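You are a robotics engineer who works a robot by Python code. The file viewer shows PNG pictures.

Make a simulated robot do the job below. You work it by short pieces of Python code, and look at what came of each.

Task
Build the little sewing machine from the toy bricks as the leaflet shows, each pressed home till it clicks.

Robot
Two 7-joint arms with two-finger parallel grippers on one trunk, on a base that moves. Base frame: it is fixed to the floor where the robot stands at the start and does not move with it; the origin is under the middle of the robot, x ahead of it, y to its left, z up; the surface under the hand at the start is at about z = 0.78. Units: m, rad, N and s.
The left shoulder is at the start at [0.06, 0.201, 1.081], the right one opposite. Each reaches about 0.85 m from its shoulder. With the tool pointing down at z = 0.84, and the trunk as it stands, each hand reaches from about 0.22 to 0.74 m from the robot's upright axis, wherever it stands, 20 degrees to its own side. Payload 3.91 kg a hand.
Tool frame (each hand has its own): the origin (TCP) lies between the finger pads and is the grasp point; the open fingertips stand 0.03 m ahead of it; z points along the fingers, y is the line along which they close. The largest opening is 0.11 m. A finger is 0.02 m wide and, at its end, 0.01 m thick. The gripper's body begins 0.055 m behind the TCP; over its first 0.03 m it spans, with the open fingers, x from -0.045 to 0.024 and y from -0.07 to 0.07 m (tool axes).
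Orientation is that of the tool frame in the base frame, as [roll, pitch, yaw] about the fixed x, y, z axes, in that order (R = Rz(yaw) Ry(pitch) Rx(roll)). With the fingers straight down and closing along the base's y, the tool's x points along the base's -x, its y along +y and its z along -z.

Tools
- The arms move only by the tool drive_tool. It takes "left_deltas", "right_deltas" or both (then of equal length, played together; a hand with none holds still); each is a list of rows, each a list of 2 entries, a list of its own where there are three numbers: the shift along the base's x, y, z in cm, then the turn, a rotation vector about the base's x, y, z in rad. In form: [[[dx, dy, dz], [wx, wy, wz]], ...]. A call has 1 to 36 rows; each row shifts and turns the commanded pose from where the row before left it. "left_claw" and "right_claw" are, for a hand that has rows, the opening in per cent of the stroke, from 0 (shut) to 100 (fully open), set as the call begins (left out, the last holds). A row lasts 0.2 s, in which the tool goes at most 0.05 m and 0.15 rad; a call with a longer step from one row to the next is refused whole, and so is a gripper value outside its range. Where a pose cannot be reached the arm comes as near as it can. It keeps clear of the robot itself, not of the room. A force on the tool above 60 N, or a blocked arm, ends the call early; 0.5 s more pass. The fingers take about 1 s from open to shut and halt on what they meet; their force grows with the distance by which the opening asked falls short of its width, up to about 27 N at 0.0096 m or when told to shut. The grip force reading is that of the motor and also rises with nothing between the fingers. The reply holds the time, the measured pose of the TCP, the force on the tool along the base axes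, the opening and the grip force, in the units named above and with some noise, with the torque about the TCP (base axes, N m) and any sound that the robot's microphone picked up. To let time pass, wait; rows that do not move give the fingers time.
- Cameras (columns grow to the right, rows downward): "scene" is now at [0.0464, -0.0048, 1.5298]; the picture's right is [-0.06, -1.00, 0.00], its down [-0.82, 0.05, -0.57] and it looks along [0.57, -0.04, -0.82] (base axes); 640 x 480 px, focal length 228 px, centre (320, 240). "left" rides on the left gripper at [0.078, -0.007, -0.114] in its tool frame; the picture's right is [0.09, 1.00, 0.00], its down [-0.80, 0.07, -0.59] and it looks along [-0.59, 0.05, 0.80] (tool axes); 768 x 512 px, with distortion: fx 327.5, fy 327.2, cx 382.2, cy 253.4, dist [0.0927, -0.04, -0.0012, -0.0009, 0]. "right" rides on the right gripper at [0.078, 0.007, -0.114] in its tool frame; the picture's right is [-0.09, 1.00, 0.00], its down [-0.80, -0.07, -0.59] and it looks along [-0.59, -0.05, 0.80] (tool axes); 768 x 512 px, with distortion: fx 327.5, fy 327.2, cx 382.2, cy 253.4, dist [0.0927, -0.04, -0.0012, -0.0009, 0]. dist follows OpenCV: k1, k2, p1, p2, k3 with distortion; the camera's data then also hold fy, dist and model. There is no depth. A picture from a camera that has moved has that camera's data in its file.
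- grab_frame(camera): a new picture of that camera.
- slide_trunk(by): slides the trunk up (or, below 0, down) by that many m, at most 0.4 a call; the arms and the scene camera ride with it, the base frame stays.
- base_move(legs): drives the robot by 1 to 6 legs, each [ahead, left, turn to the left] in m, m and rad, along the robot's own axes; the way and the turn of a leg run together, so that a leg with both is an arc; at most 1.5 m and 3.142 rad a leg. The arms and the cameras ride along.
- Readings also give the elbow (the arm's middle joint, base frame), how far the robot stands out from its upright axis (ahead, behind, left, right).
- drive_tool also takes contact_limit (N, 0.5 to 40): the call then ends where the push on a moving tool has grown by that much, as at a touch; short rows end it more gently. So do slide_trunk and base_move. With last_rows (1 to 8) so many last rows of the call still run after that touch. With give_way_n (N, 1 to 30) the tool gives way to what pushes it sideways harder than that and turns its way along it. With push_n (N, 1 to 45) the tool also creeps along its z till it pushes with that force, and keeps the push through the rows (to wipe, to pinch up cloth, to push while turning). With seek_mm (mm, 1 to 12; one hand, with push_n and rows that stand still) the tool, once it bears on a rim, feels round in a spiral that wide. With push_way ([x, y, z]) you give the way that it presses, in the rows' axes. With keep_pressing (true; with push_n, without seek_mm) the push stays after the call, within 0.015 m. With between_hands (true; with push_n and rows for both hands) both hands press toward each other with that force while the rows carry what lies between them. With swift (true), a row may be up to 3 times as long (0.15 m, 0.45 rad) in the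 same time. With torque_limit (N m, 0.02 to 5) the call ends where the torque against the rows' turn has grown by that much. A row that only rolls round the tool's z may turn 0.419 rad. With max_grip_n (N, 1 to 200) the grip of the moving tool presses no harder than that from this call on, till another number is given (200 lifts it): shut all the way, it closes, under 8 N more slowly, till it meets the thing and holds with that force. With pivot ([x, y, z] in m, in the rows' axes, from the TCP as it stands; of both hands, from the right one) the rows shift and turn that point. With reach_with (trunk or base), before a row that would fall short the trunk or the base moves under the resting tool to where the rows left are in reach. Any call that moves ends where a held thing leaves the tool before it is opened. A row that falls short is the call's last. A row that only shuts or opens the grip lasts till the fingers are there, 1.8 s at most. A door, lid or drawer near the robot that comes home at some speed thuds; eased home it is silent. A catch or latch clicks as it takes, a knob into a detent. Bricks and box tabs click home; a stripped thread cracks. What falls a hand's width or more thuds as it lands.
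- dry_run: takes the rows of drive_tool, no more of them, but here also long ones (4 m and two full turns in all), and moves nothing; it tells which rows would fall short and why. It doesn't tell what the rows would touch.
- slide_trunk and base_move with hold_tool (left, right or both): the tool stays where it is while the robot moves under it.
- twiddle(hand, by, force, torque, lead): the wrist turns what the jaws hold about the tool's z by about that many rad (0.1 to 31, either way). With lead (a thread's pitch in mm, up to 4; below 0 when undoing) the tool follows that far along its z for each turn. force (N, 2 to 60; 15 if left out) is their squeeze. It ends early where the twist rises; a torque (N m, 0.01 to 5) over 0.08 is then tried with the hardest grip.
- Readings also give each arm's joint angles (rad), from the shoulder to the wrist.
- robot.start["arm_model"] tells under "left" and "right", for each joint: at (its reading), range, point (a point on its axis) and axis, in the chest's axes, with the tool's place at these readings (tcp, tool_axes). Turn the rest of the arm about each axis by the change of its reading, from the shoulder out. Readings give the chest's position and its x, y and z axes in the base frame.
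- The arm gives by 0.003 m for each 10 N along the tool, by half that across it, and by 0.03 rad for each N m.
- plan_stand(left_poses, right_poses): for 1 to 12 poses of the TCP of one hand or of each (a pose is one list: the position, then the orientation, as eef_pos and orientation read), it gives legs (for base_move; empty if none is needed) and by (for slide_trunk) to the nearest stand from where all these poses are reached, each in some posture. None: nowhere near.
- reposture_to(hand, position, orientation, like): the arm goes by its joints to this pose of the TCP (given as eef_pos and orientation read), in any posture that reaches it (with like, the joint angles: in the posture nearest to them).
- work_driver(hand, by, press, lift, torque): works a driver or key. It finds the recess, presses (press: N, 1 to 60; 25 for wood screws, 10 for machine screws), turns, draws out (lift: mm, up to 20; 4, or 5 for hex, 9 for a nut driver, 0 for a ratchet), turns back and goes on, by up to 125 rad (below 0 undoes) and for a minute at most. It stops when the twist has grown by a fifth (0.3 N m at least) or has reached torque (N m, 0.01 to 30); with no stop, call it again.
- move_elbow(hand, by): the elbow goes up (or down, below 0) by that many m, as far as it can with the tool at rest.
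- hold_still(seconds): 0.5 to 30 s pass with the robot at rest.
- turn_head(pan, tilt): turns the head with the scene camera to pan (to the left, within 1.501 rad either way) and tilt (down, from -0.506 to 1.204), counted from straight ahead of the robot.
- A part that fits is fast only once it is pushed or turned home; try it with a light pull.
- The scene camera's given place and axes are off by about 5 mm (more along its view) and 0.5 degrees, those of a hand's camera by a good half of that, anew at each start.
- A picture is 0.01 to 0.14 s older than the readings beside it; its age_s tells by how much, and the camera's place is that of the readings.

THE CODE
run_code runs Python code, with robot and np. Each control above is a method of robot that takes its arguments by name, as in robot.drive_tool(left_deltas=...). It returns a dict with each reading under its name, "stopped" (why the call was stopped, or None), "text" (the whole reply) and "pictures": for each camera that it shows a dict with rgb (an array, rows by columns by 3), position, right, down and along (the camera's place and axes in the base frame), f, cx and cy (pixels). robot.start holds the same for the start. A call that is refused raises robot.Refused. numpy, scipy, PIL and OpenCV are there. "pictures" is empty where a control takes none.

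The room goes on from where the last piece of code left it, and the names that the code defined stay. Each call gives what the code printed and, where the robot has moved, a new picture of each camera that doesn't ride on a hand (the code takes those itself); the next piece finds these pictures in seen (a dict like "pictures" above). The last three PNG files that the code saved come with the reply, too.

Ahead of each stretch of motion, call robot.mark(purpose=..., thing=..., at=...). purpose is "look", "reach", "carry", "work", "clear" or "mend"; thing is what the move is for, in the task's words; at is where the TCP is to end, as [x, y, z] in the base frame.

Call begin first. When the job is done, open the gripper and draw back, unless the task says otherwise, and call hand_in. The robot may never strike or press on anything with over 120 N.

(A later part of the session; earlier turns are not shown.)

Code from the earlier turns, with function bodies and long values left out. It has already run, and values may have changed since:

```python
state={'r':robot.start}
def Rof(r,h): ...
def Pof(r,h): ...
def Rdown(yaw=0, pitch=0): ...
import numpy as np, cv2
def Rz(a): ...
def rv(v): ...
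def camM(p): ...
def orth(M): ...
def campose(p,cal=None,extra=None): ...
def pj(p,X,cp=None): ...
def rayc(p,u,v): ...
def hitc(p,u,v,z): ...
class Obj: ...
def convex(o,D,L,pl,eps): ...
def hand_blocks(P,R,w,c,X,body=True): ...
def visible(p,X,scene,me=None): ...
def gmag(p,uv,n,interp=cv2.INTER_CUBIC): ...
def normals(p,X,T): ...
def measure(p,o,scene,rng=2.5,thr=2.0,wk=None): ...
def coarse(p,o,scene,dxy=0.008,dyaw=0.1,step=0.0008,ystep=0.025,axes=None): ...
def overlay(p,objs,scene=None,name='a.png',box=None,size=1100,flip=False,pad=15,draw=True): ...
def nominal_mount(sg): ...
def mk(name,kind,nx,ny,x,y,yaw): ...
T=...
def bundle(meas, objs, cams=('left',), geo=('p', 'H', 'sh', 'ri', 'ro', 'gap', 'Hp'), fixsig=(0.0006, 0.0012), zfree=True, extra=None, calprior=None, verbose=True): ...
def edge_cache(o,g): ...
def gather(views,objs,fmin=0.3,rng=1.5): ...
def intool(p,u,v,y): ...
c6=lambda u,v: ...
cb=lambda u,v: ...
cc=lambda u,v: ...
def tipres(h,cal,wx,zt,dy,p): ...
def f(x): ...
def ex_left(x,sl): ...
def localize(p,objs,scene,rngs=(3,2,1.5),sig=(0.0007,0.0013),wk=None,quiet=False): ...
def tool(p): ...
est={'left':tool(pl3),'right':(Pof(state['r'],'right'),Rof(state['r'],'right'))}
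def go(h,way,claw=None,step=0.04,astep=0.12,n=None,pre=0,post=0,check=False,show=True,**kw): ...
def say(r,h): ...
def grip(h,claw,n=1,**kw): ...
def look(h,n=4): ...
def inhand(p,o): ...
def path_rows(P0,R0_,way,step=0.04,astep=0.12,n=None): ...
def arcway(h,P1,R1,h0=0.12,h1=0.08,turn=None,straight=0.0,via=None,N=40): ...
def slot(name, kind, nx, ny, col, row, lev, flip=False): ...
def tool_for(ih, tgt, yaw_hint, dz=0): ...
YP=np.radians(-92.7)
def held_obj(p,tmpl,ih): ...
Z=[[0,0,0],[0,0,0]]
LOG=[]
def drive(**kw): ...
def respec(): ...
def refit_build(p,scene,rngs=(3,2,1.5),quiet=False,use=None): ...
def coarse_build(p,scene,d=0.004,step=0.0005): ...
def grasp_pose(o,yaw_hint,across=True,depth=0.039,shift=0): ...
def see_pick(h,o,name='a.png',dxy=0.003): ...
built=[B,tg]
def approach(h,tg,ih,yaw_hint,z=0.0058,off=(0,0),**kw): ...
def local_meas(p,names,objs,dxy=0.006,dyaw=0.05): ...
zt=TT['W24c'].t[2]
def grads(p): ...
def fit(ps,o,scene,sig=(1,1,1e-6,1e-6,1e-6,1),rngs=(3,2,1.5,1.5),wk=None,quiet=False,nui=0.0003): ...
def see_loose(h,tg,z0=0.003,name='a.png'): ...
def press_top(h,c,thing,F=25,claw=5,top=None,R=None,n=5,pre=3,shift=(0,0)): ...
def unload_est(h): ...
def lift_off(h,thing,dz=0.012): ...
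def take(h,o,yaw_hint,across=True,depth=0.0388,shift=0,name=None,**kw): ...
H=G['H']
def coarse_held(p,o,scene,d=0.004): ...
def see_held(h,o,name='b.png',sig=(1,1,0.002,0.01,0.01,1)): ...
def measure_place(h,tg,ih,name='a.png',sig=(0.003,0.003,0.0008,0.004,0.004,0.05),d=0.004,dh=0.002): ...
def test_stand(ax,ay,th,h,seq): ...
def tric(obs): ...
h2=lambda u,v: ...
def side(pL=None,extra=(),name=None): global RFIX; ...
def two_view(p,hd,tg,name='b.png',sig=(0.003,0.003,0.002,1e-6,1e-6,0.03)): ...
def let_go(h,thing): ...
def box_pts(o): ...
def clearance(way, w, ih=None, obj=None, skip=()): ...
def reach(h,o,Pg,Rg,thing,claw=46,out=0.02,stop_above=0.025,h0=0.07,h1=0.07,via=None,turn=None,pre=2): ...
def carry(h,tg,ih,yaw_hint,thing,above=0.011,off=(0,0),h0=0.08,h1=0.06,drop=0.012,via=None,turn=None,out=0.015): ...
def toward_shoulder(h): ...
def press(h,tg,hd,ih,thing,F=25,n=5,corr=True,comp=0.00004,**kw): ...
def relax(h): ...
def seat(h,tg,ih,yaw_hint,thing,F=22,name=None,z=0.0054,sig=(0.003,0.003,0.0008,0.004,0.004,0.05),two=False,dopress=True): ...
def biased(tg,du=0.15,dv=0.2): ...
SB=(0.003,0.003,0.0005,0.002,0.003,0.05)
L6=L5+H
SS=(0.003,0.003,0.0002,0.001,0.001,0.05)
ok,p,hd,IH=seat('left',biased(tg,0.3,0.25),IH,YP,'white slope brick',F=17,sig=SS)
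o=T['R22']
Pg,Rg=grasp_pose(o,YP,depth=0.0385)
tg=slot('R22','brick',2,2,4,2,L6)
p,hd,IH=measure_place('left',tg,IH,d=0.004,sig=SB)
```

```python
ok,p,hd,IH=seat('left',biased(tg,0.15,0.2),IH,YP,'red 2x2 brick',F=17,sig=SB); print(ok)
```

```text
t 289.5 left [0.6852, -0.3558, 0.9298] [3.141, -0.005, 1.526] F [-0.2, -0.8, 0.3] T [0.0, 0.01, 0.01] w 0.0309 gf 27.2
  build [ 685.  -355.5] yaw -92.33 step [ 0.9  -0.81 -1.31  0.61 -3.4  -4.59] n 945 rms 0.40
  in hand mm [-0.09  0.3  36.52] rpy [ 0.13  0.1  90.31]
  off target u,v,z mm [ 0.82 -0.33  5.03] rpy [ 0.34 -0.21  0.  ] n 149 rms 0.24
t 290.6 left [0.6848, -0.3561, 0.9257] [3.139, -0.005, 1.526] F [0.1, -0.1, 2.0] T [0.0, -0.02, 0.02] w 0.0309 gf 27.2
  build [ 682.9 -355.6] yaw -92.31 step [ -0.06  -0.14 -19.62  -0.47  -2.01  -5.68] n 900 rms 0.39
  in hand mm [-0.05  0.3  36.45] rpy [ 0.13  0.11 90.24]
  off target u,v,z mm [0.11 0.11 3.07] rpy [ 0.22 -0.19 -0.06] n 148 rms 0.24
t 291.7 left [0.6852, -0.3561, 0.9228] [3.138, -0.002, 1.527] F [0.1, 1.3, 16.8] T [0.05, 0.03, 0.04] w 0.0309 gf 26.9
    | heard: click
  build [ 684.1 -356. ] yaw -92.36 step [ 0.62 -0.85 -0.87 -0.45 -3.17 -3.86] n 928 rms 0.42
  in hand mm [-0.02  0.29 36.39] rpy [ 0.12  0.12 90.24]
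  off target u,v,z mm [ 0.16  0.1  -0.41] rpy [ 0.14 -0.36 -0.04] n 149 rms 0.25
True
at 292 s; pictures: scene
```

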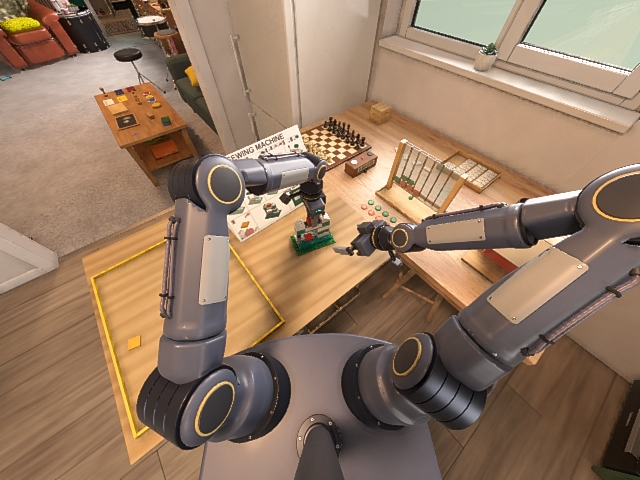

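```python
built.append(slot(tg.name,*tg.spec))
let_go('left','red 2x2 brick')
o=T['Ot']; o.t[:2]=[0.5633,0.2826]; Pg,Rg=grasp_pose(o,YP,depth=0.0332); print(Pg)
reach('left',o,Pg,Rg,'orange tile',claw=42,h0=0.05,h1=0.11,out=0.03,via=[0.64,0.0,0.96])
p,ih=see_pick('left',o,dxy=0.005)
overlay(p,list(T.values()),name='a.png',box=(0,0,768,330),size=1100);
```

```text
t 292.3 left [0.6853, -0.3561, 0.9229] [3.14, -0.004, 1.525] F [-1.1, -0.2, 2.9] T [-0.08, -0.11, -0.02] w 0.0309 gf 27.8
[0.5633 0.2826 0.8177]
  path clearance (np.float64(0.0208021906332175), 'R22', 0)
t 298.0 left [0.5621, 0.2816, 0.8428] [-3.141, 0.001, 1.571] F [-0.5, 0.9, 0.0] T [0.04, -0.01, 0.0] w 0.0458 gf 0.0
Ot: t [564.34 282.04 784.54] rpy [ 0.    0.   -0.11] n 70 rms 0.12
  in hand mm [-0.26  0.95 57.6 ] rpy [ 0.1   0.05 89.94]
at 298 s; pictures: scene, a.png
```

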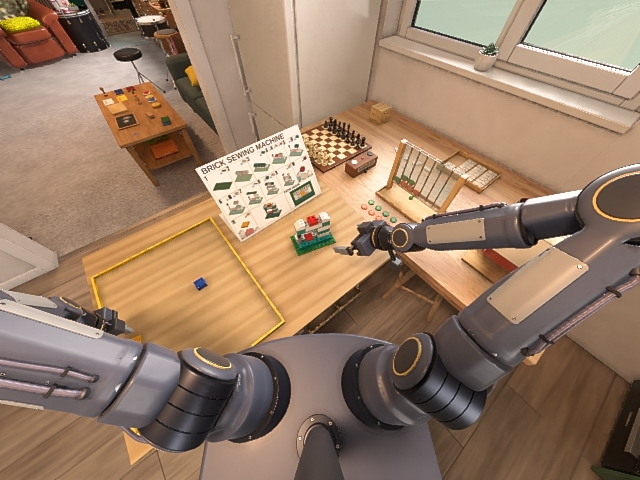

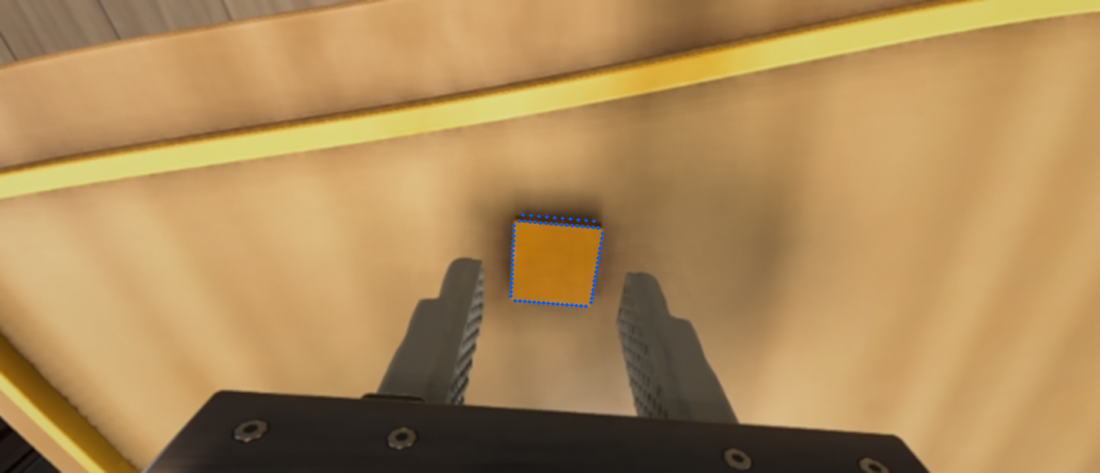

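```python
Pg,Rg=grasp_pose(o,YP,depth=0.0336); go('left',[(Pg,Rg)],step=0.012)
p=look('left'); c=o.copy(); coarse(p,c,[c],0.003,0.02,step=0.0004); fit(p,c,[c],sig=(1,1,0.002,1e-6,1e-6,1),nui=0.0001); ih=inhand(p,c); o.t=c.t.copy()
if ih[0][2]>0.0349:
    r=drive(left_deltas=[[[0,0,-(ih[0][2]-0.0336)*100],[0,0,0]]]+[Z]*4,left_claw=0); say(r,'left'); o.t[2]=zt
else: grip('left',0)
p,IH=see_held('left',o,name=None,sig=(1,1,0.0005,0.002,0.002,1))
assert 0.028<state['r']['left_grip_width']<0.033
del T['Ot']; tg=slot('Ot','tile',2,2,4,2,L6+H); ST=(0.003,0.003,0.0002,0.001,0.001,0.05)
carry('left',tg,IH,YP,'orange tile',h0=0.12,h1=0.04,via=[0.64,0.0,1.0])
p,hd,IH=measure_place('left',tg,IH,d=0.004,sig=ST)
q,c=two_view(p,hd,tg)
```

```text
t 299.1 left [0.565, 0.2815, 0.8184] [-3.141, 0.001, 1.571] F [0.1, 0.2, 0.1] T [0.02, -0.01, 0.01] w 0.0458 gf 0.0
Ot: t [563.44 281.03 784.32] rpy [ 0.    0.   -0.26] n 74 rms 0.13
  in hand mm [-0.01 -0.82 33.91] rpy [ 0.1  -0.05 89.82]
t 300.3 left [0.5646, 0.2818, 0.8181] [-3.138, 0.004, 1.568] F [0.2, 0.6, 0.3] T [0.0, 0.0, 0.01] w 0.0309 gf 26.7
Ot: t [563.45 282.42 784.31] rpy [-0.2  0.2 -0.1] n 44 rms 0.19
  in hand mm [-0.55  0.03 33.55] rpy [ 0.   -0.   89.94]
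  path clearance (np.float64(0.02615251776170403), 'R22', 35)
t 305.1 left [0.6861, -0.358, 0.9504] [3.141, -0.007, 1.538] F [0.1, 0.9, -0.2] T [-0.04, 0.01, -0.02] w 0.0309 gf 27.2
  build [ 684.8 -356.4] yaw -92.24 step [ 1.21 -0.41  2.09 -0.87 -2.72 -5.22] n 1070 rms 0.38
  in hand mm [-0.69  0.02 33.55] rpy [ 0.   -0.   90.05]
  off target u,v,z mm [ 1.82  1.48 10.49] rpy [ 0.22 -0.19  0.38] n 44 rms 0.35
  view fix [-4.77  1.57 -0.89  2.32 -8.05 -1.39] n 2154 rms 0.40
  two views off u,v,z [ 1.53  1.47 11.01] n 72 rms 0.34
at 305 s; pictures: scene, a.png, b.png
```

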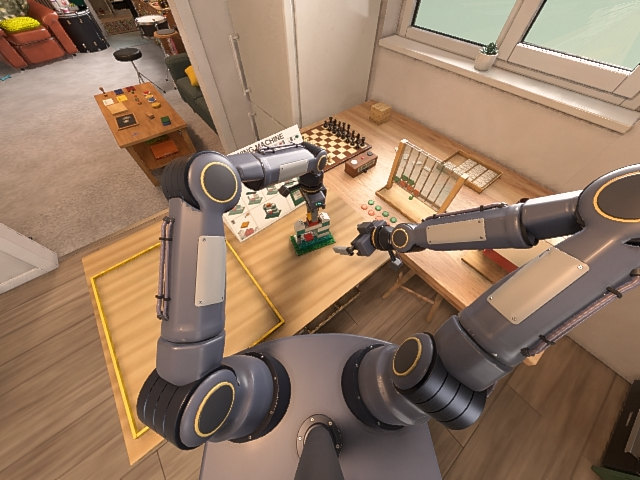

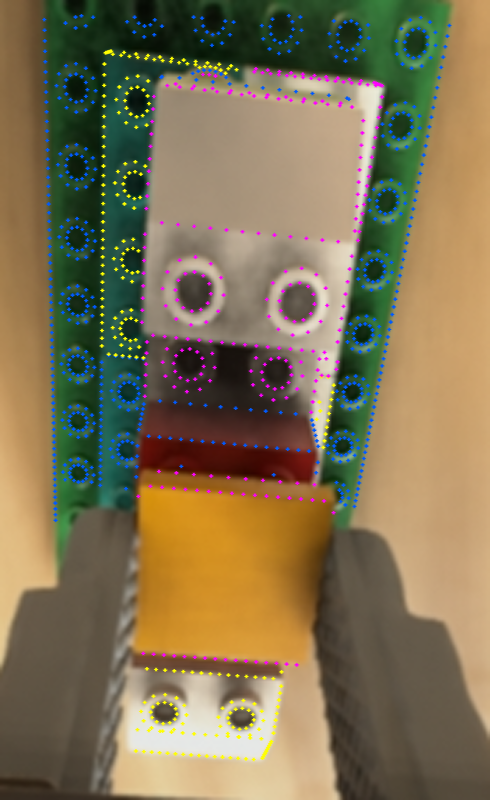

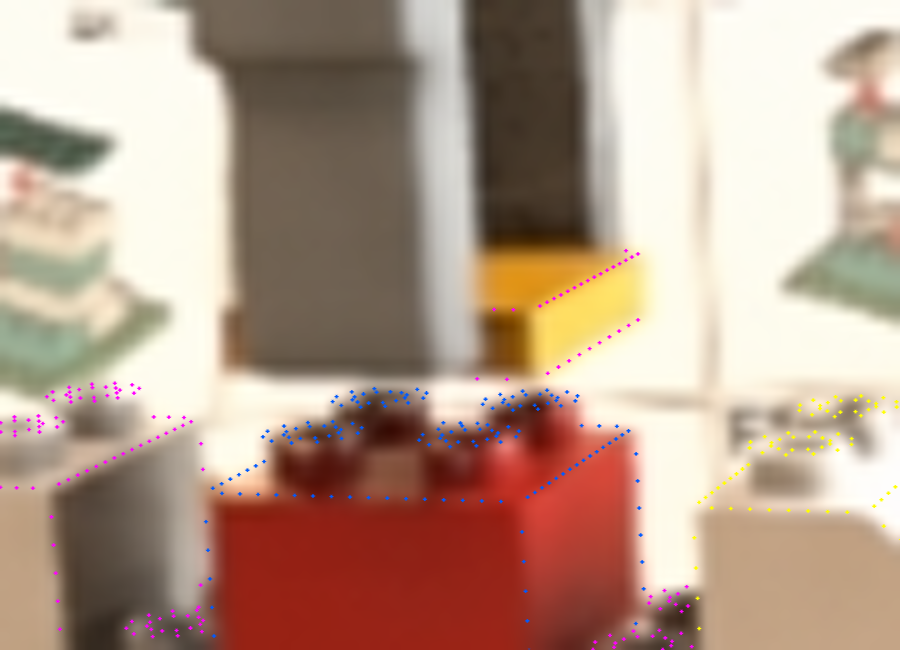

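```python
IH=inhand(p,c)
ok,p,hd,IH=seat('left',biased(tg,0.15,0.1),IH,YP,'orange tile',F=17,sig=ST); print(ok)
q=side(p,[hd]); overlay(q,[hd]+built,name='b.png',flip=True,box=(310,130,470,240),size=1280,draw=False);
```

```text
in hand mm [-0.41  0.01 33.03] rpy [ 0.    0.   90.16]
t 305.8 left [0.6854, -0.3545, 0.9441] [-3.137, -0.001, 1.524] F [-0.8, 0.1, 0.3] T [0.0, 0.0, -0.04] w 0.0309 gf 26.9
  build [ 684.4 -355.9] yaw -92.29 step [ 1.14 -0.53 -0.88 -1.04 -2.69 -4.72] n 1102 rms 0.36
  in hand mm [-0.44  0.12 33.03] rpy [ 0.    0.   90.07]
  off target u,v,z mm [-1.13 -0.02  5.74] rpy [-0.17  0.01 -0.43] n 44 rms 0.28
t 306.7 left [0.6844, -0.3551, 0.9424] [-3.136, 0.0, 1.528] F [0.1, -0.1, 3.1] T [-0.01, -0.01, -0.02] w 0.0309 gf 27.1
  build [ 684.3 -356.6] yaw -92.34 step [ 1.33 -0.66 -0.91 -0.2  -2.03 -5.93] n 1048 rms 0.37
  in hand mm [-0.46  0.   33.04] rpy [ 0.    0.   89.88]
  off target u,v,z mm [-0.06 -0.1   3.43] rpy [-0.14  0.04 -0.14] n 44 rms 0.27
t 307.8 left [0.6843, -0.356, 0.9396] [-3.136, 0.0, 1.528] F [-2.6, 2.1, 16.7] T [0.14, 0.08, -0.02] w 0.0309 gf 26.7
    | heard: click
  build [ 683.7 -356.5] yaw -92.35 step [ 1.49 -0.92 -0.18 -0.56 -2.73 -5.87] n 1021 rms 0.35
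  in hand mm [-0.48 -0.01 33.06] rpy [ 0.01  0.   89.73]
  off target u,v,z mm [-0.08 -0.03  0.21] rpy [-0.17 -0.   -0.29] n 43 rms 0.15
True
  view fix [-5.75  2.7  -0.85  1.79 -8.17 -3.34] n 2039 rms 0.39
at 308 s; pictures: scene, b.png
```

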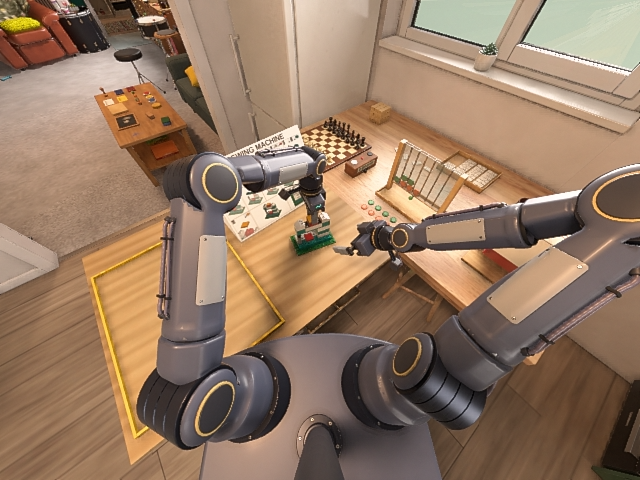

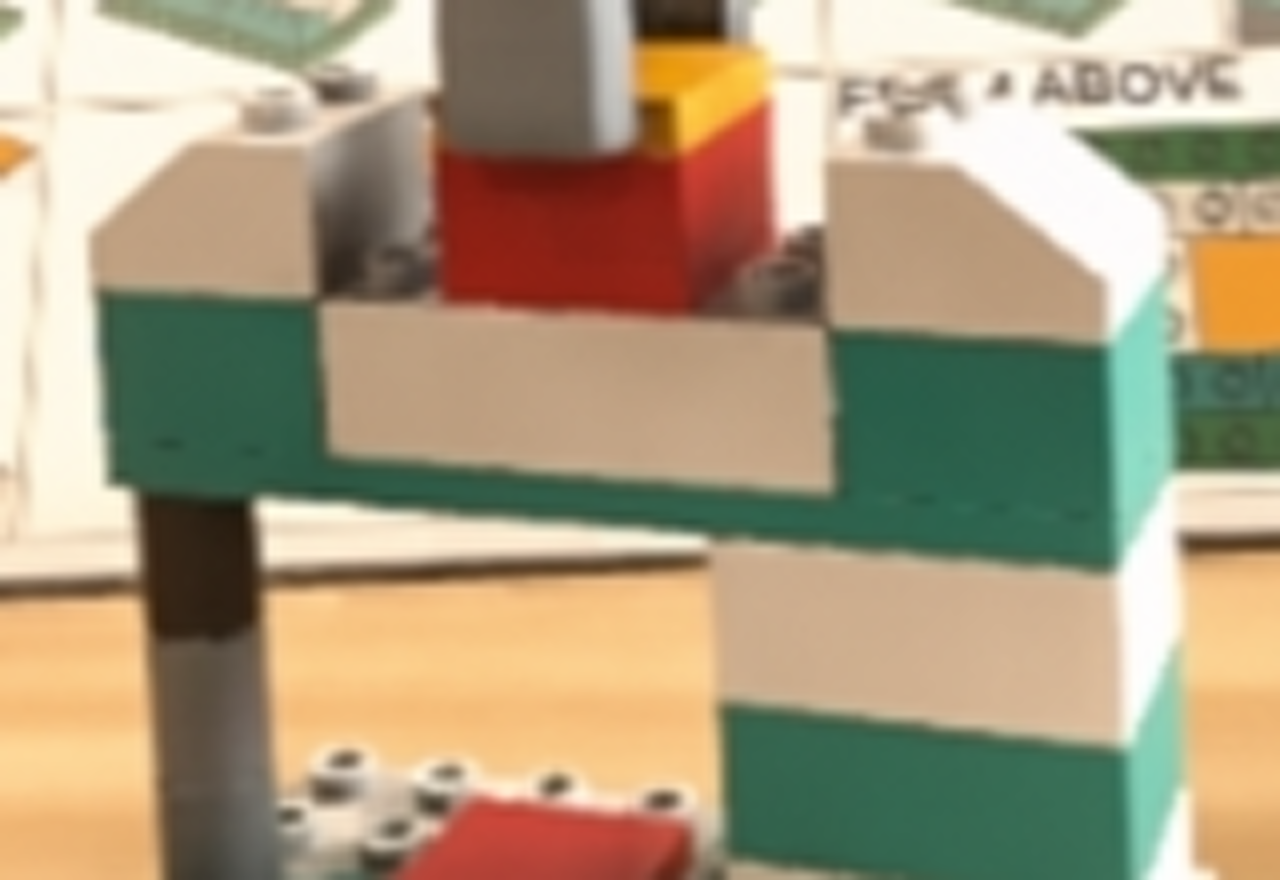

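```python
built.append(slot(tg.name,*tg.spec))
let_go('left','orange tile')
Pend=np.array([0.62,-0.17,1.06]); robot.mark(purpose='clear',thing='brick sewing machine',at=Pend.tolist())
way=arcway('left',Pend,Rdown(np.radians(-105)),0.06,0.0,straight=0.02)
a=[Z]*2+path_rows(*est['left'],way,step=0.04)
Pr,Rr=Pof(state['r'],'right'),Rof(state['r'],'right')
b=[Z]*2+path_rows(Pr,Rr,[(Pr+np.array([-0.035,-0.015,0.015]),Rr)],n=len(a)-2)
d=robot.dry_run(left_deltas=a,right_deltas=b)['text']; print(d)
assert 'every row' in d
r=drive(left_deltas=a,right_deltas=b,left_claw=100); say(r,'left'); say(r,'right')
q=side(); pf=look('left'); coarse_build(pf,built,0.004); refit_build(pf,built); q=side()
for o in built[1:]:
    c=o.copy(); s2=[c if k is o else k for k in built]
    try:
        fit(q,c,s2,sig=(1e-6,1e-6,1,1e-6,1e-6,1e-6),quiet=True,nui=0.0001); print(o.name,'dz %.2f mm'%((c.t-o.t)[2]*1000),'n',c.n)
    except Exception as e: print(o.name,'hidden')
overlay(q,built,name='a.png',flip=True,size=1000,draw=False); overlay(pf,built,name='b.png',flip=True,size=800,draw=False)
print(sum('click' in t for t in LOG),[l for t in LOG for l in t.split('\n') if l.startswith('heard') and 'click' not in l])
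```

```text
t 308.4 left [0.6845, -0.356, 0.9397] [-3.134, 0.001, 1.53] F [-1.0, -0.4, 1.4] T [0.0, -0.01, -0.03] w 0.0309 gf 26.8
every row is in reach
t 312.3 left [0.6215, -0.1696, 1.0586] [3.139, 0.001, 1.314] F [0.3, 0.1, 0.4] T [-0.03, 0.02, 0.0] w 0.1099 gf 0.0
t 312.3 right [0.493, -0.4412, 0.9675] [-3.133, 0.797, -2.757] F [-0.5, 0.3, 0.0] T [0.02, 0.0, -0.01] w 0.1099 gf 0.0
  view fix [-5.1   2.41 -1.89  3.07 -7.22 -3.08] n 2136 rms 0.40
  build [ 683.  -355.1] yaw -92.43 step [ 0.73 -1.12 -1.39  0.21 -2.16 -2.1 ] n 1595 rms 0.39
  view fix [-5.97  4.09 -1.9   3.28 -7.13 -4.08] n 2137 rms 0.40
W24c dz 1.74 mm n 35
W24b dz 0.19 mm n 143
T24b dz -0.18 mm n 206
T24a dz -0.04 mm n 190
W23a dz 0.53 mm n 53
Rt dz -0.08 mm n 75
Gb dz 0.94 mm n 26
T23 dz 0.13 mm n 66
Ga dz 0.52 mm n 33
W23b dz 0.38 mm n 67
K dz 0.25 mm n 26
P28 dz 0.19 mm n 98
T22b dz 0.10 mm n 41
W24a dz 0.42 mm n 113
T22a dz 0.09 mm n 35
Sb dz -0.17 mm n 95
Sa dz -0.49 mm n 96
R22 dz -0.11 mm n 59
Ot dz -0.27 mm n 80
19 []
at 312 s; pictures: scene, a.png, b.png
```

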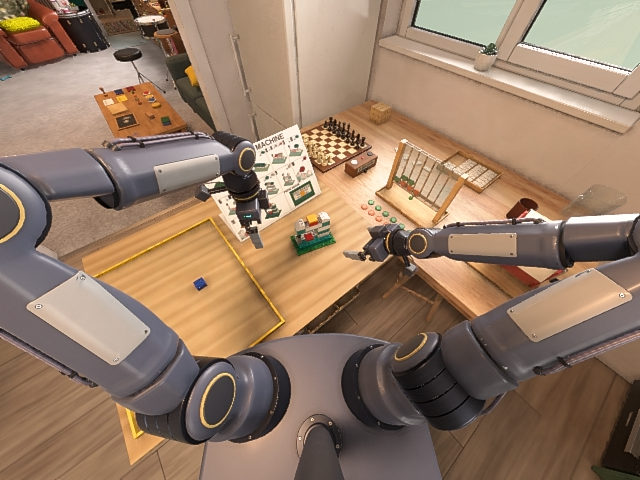

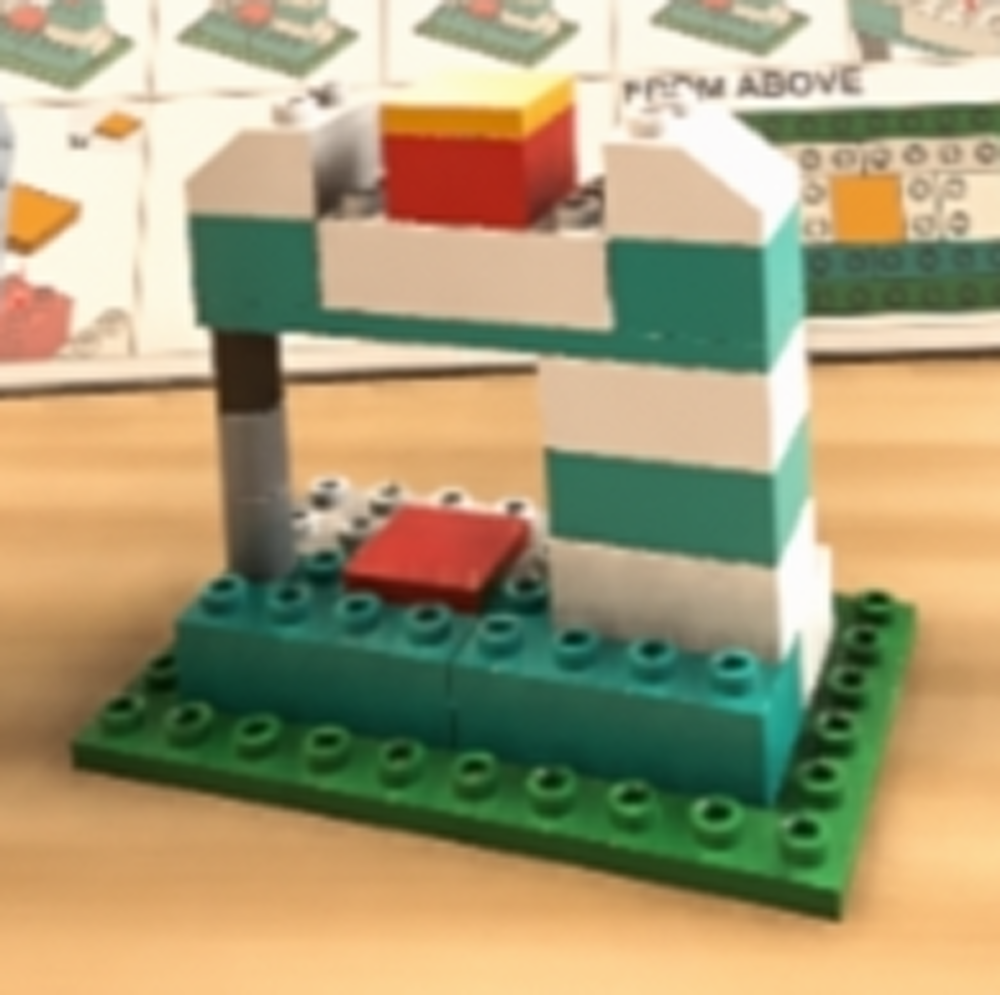

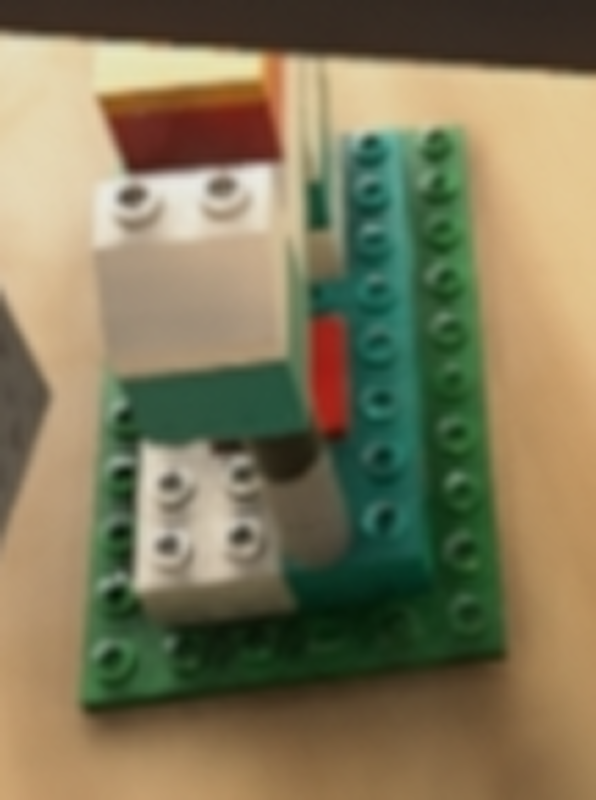

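Request:
hand_in()

```text
Handed in.
```

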